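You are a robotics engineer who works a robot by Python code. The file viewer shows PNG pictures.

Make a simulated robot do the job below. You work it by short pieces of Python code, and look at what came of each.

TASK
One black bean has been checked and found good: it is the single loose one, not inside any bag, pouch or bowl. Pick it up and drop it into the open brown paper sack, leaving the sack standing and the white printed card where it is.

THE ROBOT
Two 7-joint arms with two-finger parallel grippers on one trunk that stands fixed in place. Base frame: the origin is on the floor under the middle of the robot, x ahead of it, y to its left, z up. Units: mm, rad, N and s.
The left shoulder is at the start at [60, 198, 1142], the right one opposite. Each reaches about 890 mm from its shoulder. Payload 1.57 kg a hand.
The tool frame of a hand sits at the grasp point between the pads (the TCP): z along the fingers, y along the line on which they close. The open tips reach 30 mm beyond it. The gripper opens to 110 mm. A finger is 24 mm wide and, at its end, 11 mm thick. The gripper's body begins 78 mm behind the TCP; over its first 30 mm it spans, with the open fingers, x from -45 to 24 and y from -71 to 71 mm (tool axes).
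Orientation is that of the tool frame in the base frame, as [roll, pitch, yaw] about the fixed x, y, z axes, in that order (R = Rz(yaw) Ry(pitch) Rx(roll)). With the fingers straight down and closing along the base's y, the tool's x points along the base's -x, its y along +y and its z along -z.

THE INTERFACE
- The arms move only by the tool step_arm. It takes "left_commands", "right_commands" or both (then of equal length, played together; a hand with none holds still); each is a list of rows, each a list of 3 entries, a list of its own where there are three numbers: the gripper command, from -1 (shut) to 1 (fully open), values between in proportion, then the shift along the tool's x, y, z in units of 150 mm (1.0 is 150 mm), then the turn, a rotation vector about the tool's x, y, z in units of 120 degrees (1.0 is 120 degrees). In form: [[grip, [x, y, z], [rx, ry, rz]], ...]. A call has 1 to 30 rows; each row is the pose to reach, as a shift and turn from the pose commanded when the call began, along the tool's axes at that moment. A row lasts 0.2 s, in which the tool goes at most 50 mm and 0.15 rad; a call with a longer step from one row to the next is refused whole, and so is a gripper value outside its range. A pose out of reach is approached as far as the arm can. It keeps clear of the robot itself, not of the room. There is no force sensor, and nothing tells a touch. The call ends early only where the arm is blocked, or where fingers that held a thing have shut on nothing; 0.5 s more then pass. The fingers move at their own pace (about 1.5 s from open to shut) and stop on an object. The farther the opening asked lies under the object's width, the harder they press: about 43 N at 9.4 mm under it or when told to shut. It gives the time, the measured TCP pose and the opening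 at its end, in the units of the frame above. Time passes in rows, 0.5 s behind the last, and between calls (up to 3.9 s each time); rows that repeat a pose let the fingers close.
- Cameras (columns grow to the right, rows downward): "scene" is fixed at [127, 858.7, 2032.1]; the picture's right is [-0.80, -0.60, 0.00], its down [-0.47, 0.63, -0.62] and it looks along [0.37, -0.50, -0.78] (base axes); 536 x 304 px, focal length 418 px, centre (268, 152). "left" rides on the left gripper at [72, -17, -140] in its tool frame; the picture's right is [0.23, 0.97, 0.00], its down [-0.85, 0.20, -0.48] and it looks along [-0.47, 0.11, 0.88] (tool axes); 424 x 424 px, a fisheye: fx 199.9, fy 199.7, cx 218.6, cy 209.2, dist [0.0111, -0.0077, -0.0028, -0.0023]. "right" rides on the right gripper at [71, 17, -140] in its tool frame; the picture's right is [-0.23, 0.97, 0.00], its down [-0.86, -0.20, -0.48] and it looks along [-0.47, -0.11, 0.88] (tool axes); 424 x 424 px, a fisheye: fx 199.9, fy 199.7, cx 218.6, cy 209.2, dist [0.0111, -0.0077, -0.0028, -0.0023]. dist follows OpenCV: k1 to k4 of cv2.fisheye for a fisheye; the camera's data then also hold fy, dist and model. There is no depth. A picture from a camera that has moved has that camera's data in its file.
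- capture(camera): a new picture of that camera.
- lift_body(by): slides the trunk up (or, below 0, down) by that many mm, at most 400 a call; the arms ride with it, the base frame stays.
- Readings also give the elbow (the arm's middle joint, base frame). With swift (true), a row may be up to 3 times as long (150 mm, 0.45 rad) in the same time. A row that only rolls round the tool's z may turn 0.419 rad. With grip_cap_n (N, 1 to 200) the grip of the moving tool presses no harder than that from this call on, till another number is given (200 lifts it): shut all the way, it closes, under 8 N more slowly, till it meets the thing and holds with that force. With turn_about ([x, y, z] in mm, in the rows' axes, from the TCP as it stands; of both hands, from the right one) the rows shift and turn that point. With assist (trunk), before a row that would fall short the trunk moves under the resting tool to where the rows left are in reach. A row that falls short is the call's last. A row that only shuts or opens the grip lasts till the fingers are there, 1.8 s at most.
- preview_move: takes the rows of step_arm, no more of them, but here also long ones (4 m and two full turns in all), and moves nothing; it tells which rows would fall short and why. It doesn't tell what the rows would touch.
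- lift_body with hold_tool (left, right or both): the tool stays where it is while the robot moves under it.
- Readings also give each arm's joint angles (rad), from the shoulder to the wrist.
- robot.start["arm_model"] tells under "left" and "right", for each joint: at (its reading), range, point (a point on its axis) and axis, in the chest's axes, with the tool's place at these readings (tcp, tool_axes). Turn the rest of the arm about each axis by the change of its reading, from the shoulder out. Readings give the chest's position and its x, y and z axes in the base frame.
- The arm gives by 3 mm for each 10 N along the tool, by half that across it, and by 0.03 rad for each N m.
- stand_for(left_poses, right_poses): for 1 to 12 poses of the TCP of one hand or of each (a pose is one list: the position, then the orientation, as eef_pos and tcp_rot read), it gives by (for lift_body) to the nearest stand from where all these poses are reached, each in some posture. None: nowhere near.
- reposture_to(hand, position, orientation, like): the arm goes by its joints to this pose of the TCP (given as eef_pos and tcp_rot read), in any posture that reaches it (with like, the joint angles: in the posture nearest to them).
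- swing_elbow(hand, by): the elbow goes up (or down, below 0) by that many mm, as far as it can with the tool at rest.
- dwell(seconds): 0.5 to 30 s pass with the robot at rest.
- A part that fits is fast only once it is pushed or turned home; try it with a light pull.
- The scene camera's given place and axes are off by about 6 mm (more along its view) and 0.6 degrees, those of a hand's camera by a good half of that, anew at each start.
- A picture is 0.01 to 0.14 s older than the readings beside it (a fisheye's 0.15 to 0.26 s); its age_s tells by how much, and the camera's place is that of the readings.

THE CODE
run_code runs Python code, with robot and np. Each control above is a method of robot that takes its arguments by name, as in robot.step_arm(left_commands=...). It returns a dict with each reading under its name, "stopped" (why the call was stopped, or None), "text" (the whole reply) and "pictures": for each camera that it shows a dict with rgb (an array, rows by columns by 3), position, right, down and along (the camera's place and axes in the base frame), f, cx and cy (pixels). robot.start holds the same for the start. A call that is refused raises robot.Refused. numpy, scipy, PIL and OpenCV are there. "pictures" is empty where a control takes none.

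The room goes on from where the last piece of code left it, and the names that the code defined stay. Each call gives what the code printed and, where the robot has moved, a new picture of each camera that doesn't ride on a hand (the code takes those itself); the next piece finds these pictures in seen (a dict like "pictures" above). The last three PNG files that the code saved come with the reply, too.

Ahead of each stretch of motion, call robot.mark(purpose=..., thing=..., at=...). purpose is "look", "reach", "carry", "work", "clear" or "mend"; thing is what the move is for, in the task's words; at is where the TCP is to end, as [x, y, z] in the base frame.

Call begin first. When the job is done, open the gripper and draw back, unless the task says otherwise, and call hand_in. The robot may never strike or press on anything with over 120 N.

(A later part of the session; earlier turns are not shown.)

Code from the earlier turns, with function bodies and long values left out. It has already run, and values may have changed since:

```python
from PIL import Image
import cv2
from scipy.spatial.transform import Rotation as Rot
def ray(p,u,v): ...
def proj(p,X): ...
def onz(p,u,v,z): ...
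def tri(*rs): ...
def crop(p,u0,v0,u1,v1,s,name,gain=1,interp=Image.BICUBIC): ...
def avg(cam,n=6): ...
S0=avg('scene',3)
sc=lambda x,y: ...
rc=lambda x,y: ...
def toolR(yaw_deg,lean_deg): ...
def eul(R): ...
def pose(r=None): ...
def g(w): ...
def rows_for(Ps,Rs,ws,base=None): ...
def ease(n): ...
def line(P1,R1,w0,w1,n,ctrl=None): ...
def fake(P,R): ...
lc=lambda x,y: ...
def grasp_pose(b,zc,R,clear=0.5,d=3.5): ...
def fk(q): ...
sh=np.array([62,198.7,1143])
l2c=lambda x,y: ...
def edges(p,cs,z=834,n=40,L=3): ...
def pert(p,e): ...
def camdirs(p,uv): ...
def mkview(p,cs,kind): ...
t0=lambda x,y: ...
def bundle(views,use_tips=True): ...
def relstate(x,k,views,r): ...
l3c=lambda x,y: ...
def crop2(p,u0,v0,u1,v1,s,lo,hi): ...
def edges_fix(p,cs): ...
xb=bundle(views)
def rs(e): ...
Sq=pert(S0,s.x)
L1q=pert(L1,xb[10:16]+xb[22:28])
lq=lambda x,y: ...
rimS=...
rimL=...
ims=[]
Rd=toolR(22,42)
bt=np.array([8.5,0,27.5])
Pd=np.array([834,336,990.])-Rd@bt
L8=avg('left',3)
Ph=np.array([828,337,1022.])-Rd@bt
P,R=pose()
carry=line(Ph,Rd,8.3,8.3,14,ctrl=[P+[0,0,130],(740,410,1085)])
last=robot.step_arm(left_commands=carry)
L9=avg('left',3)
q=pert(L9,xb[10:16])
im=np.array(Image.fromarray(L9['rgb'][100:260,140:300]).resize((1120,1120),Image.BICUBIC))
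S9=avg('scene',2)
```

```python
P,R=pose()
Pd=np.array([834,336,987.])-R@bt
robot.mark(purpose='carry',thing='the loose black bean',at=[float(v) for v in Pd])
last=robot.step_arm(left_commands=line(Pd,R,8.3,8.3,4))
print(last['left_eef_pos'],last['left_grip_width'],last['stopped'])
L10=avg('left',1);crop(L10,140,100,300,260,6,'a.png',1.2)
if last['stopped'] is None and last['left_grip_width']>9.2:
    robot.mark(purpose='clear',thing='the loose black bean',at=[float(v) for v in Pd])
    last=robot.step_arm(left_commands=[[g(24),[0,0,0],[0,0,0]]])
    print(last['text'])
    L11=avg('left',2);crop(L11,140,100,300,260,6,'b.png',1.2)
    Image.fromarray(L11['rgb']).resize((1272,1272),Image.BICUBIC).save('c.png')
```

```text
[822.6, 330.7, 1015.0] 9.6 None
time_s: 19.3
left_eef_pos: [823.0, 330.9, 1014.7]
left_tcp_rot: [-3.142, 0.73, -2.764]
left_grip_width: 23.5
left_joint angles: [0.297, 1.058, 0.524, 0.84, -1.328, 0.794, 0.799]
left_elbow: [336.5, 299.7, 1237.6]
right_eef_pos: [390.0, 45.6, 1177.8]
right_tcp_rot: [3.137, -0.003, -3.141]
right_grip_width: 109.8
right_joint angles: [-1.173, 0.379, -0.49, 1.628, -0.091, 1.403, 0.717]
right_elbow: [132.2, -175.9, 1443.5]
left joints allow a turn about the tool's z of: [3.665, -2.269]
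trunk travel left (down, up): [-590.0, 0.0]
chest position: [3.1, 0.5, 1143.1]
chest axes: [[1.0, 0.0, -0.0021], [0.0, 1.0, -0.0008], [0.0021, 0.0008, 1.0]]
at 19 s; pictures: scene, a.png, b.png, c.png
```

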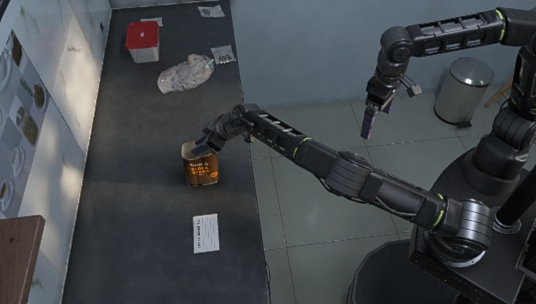

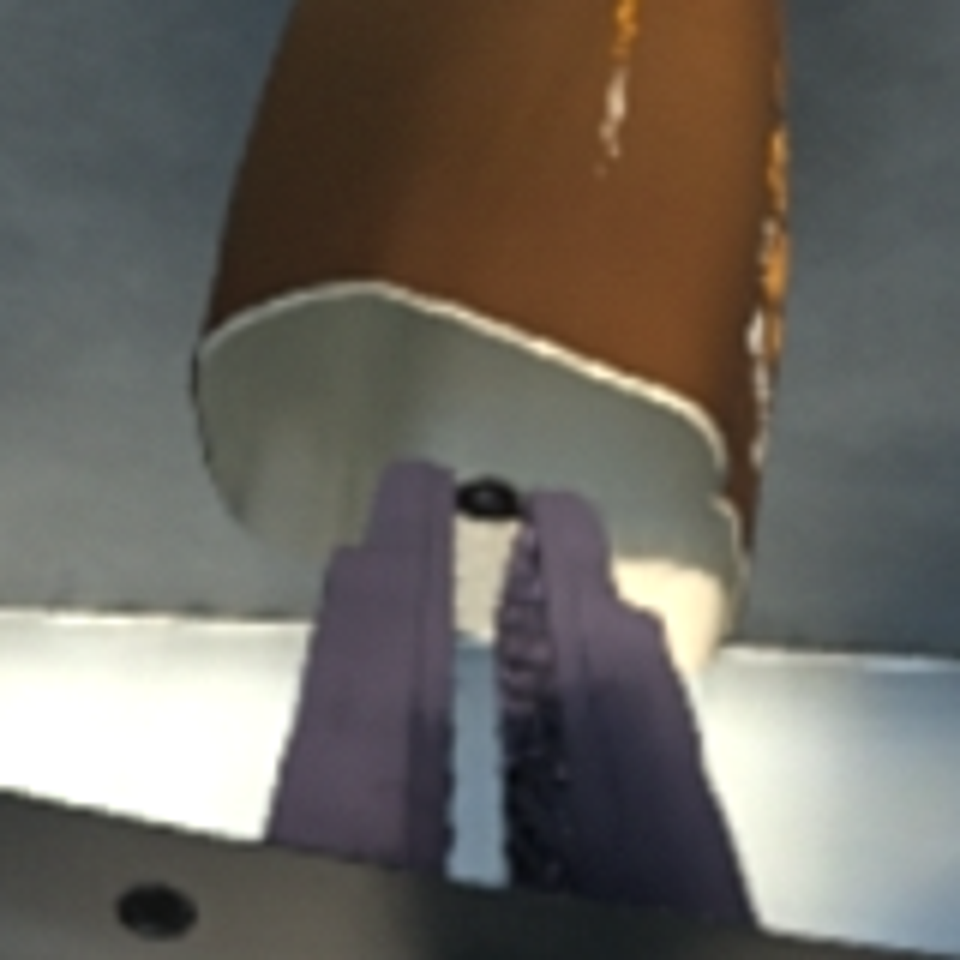

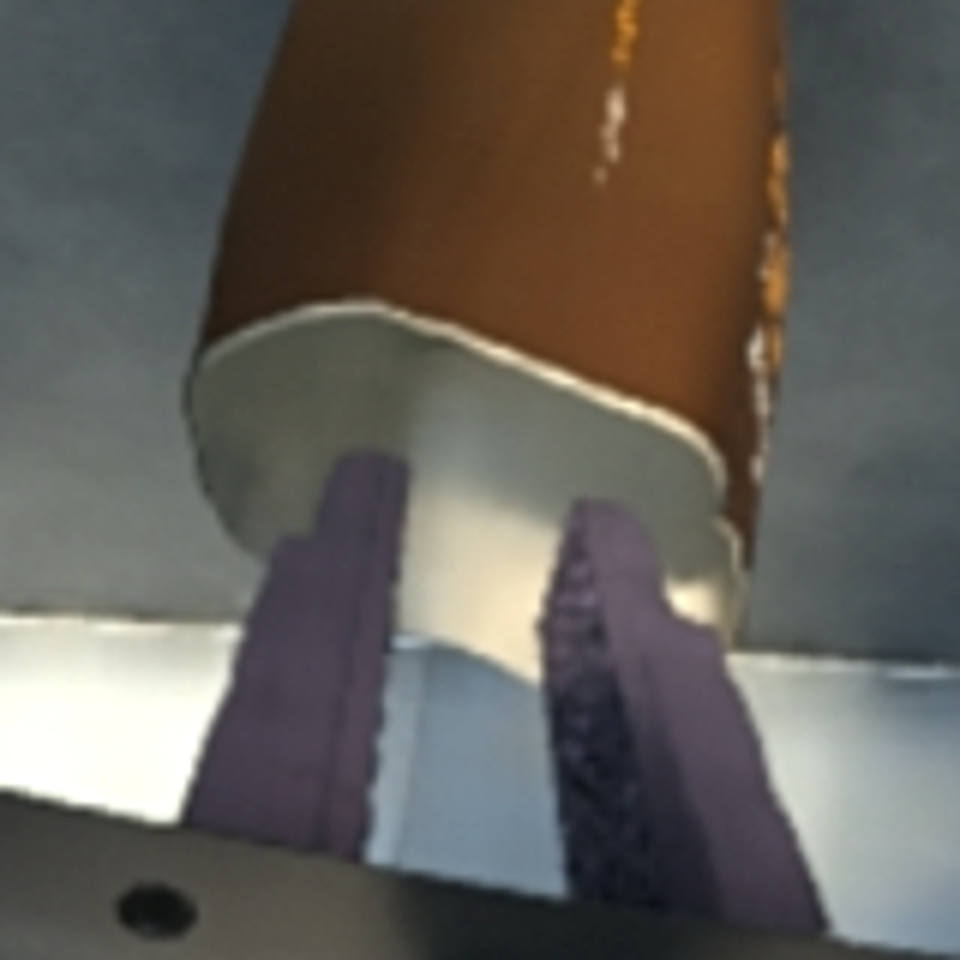

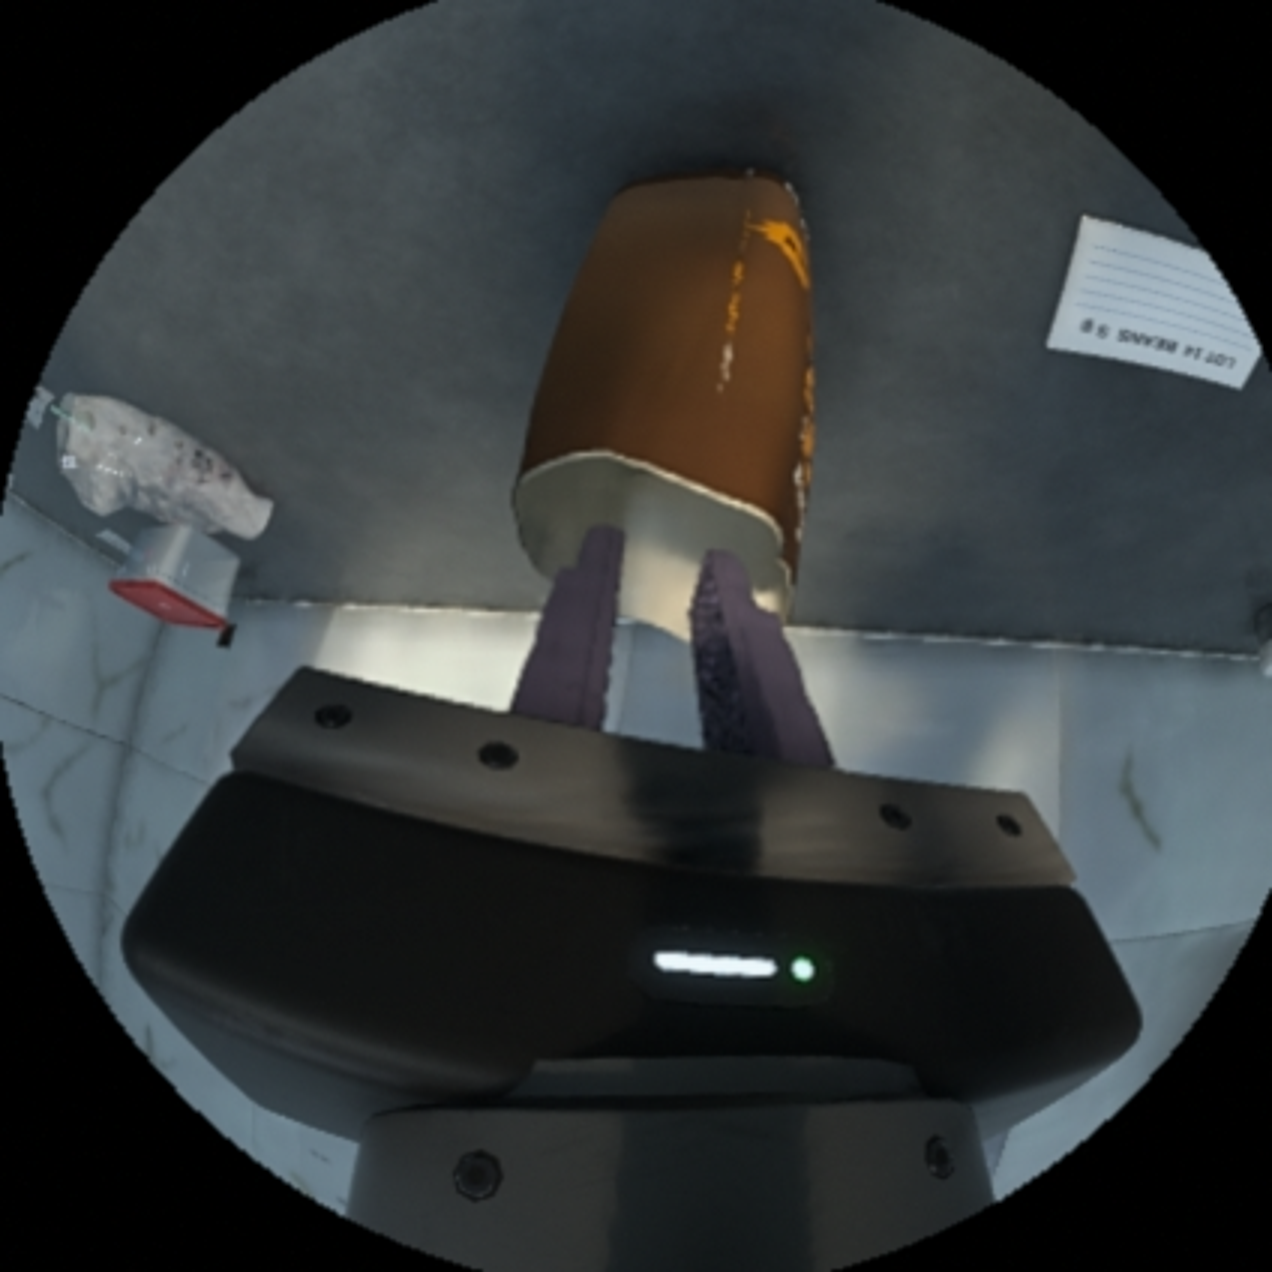

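```python
P,R=pose()
Pf=np.array([700,320,1130.])
robot.mark(purpose='clear',thing='the open brown paper sack',at=[float(v) for v in Pf])
rows=line(Pf,toolR(20,36),24,24,8,ctrl=[P+[-20,-5,80]])
for r,w in zip(rows,[24,24,24,40,62,86,110,110]): r[0]=g(w)
pv=robot.preview_move(left_commands=rows)['text'];print(pv)
if 'every row' in pv:
    last=robot.step_arm(left_commands=rows,grip_cap_n=200)
    print(last['text'])
L12=avg('left',3)
crop(L12,0,30,424,270,3,'a.png',1.6)
S12=avg('scene',3)
Image.fromarray(np.hstack([crop2(S0,150,115,265,270,6,0,180),crop2(S12,150,115,265,270,6,0,180)])).save('b.png')
```

```text
every row is in reach
time_s: 21.6
left_eef_pos: [697.3, 317.4, 1128.9]
left_tcp_rot: [3.141, 0.631, -2.787]
left_grip_width: 109.8
left_joint angles: [0.457, 0.543, 0.658, 1.398, -1.14, 0.927, 0.834]
left_elbow: [234.8, 340.9, 1357.5]
right_eef_pos: [390.2, 45.7, 1177.7]
right_tcp_rot: [3.137, -0.003, -3.141]
right_grip_width: 109.8
right_joint angles: [-1.171, 0.38, -0.49, 1.628, -0.091, 1.401, 0.716]
right_elbow: [133.4, -174.2, 1443.4]
left joints allow a turn about the tool's z of: [3.84, -2.269]
trunk travel left (down, up): [-590.0, 0.0]
chest position: [0.5, 1.8, 1140.8]
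chest axes: [[1.0, 0.0, -0.0017], [0.0, 1.0, -0.0009], [0.0017, 0.0009, 1.0]]
at 22 s; pictures: scene, a.png, b.png
```

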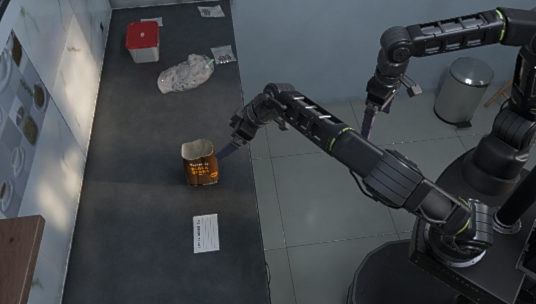

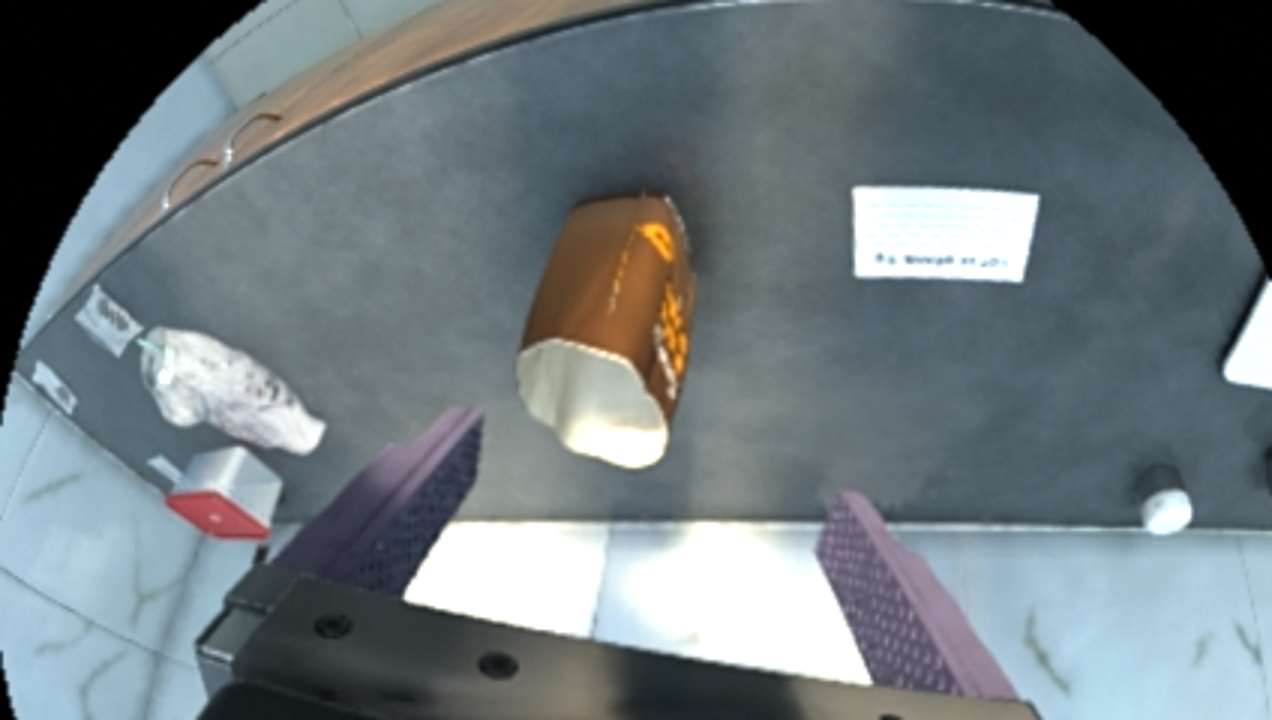

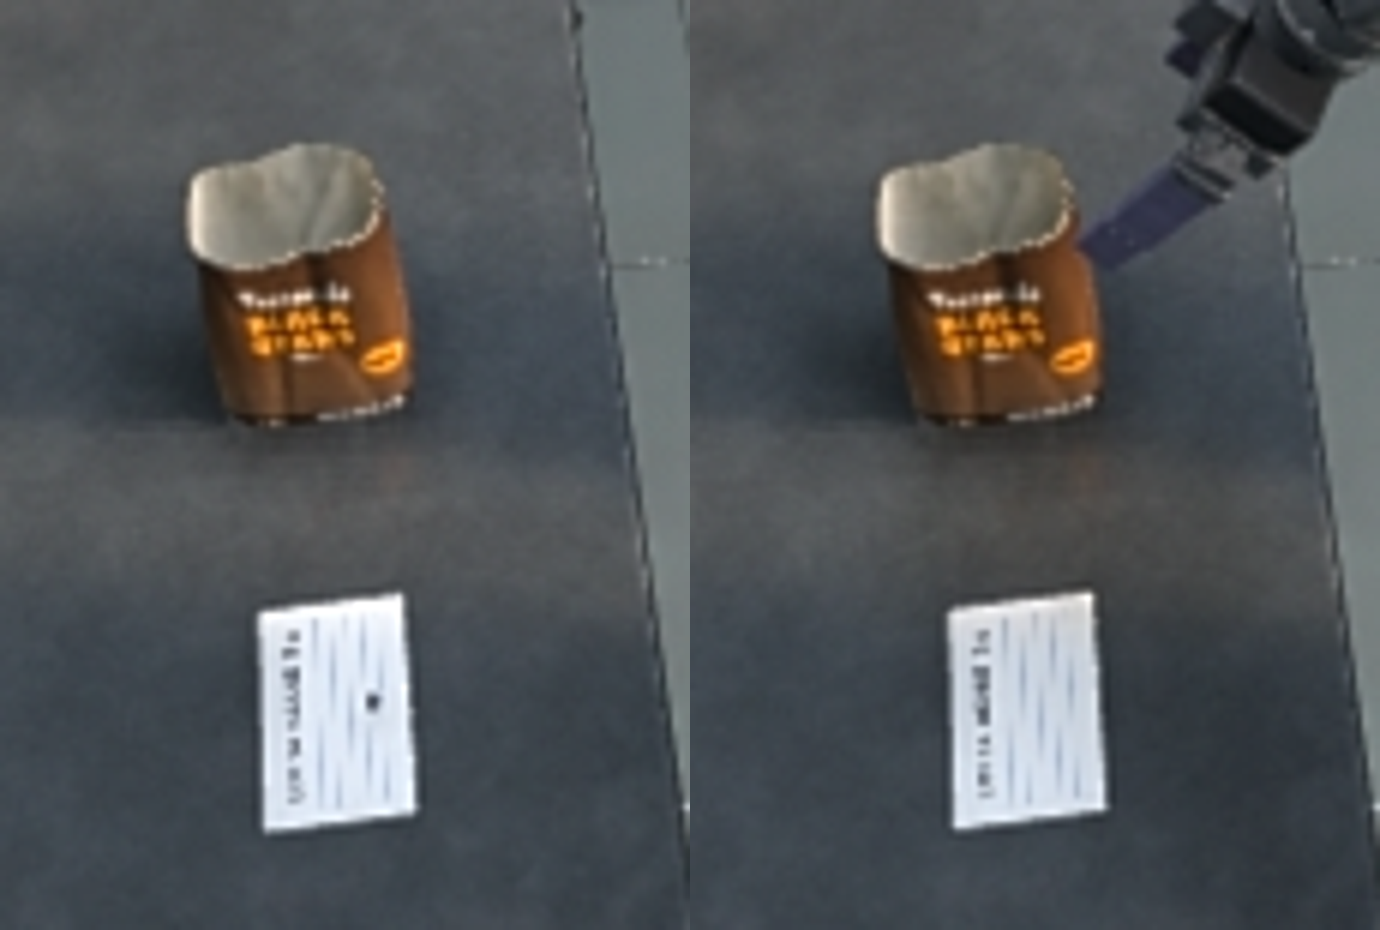

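Request:
hand_in()

```text
Handed in.
```

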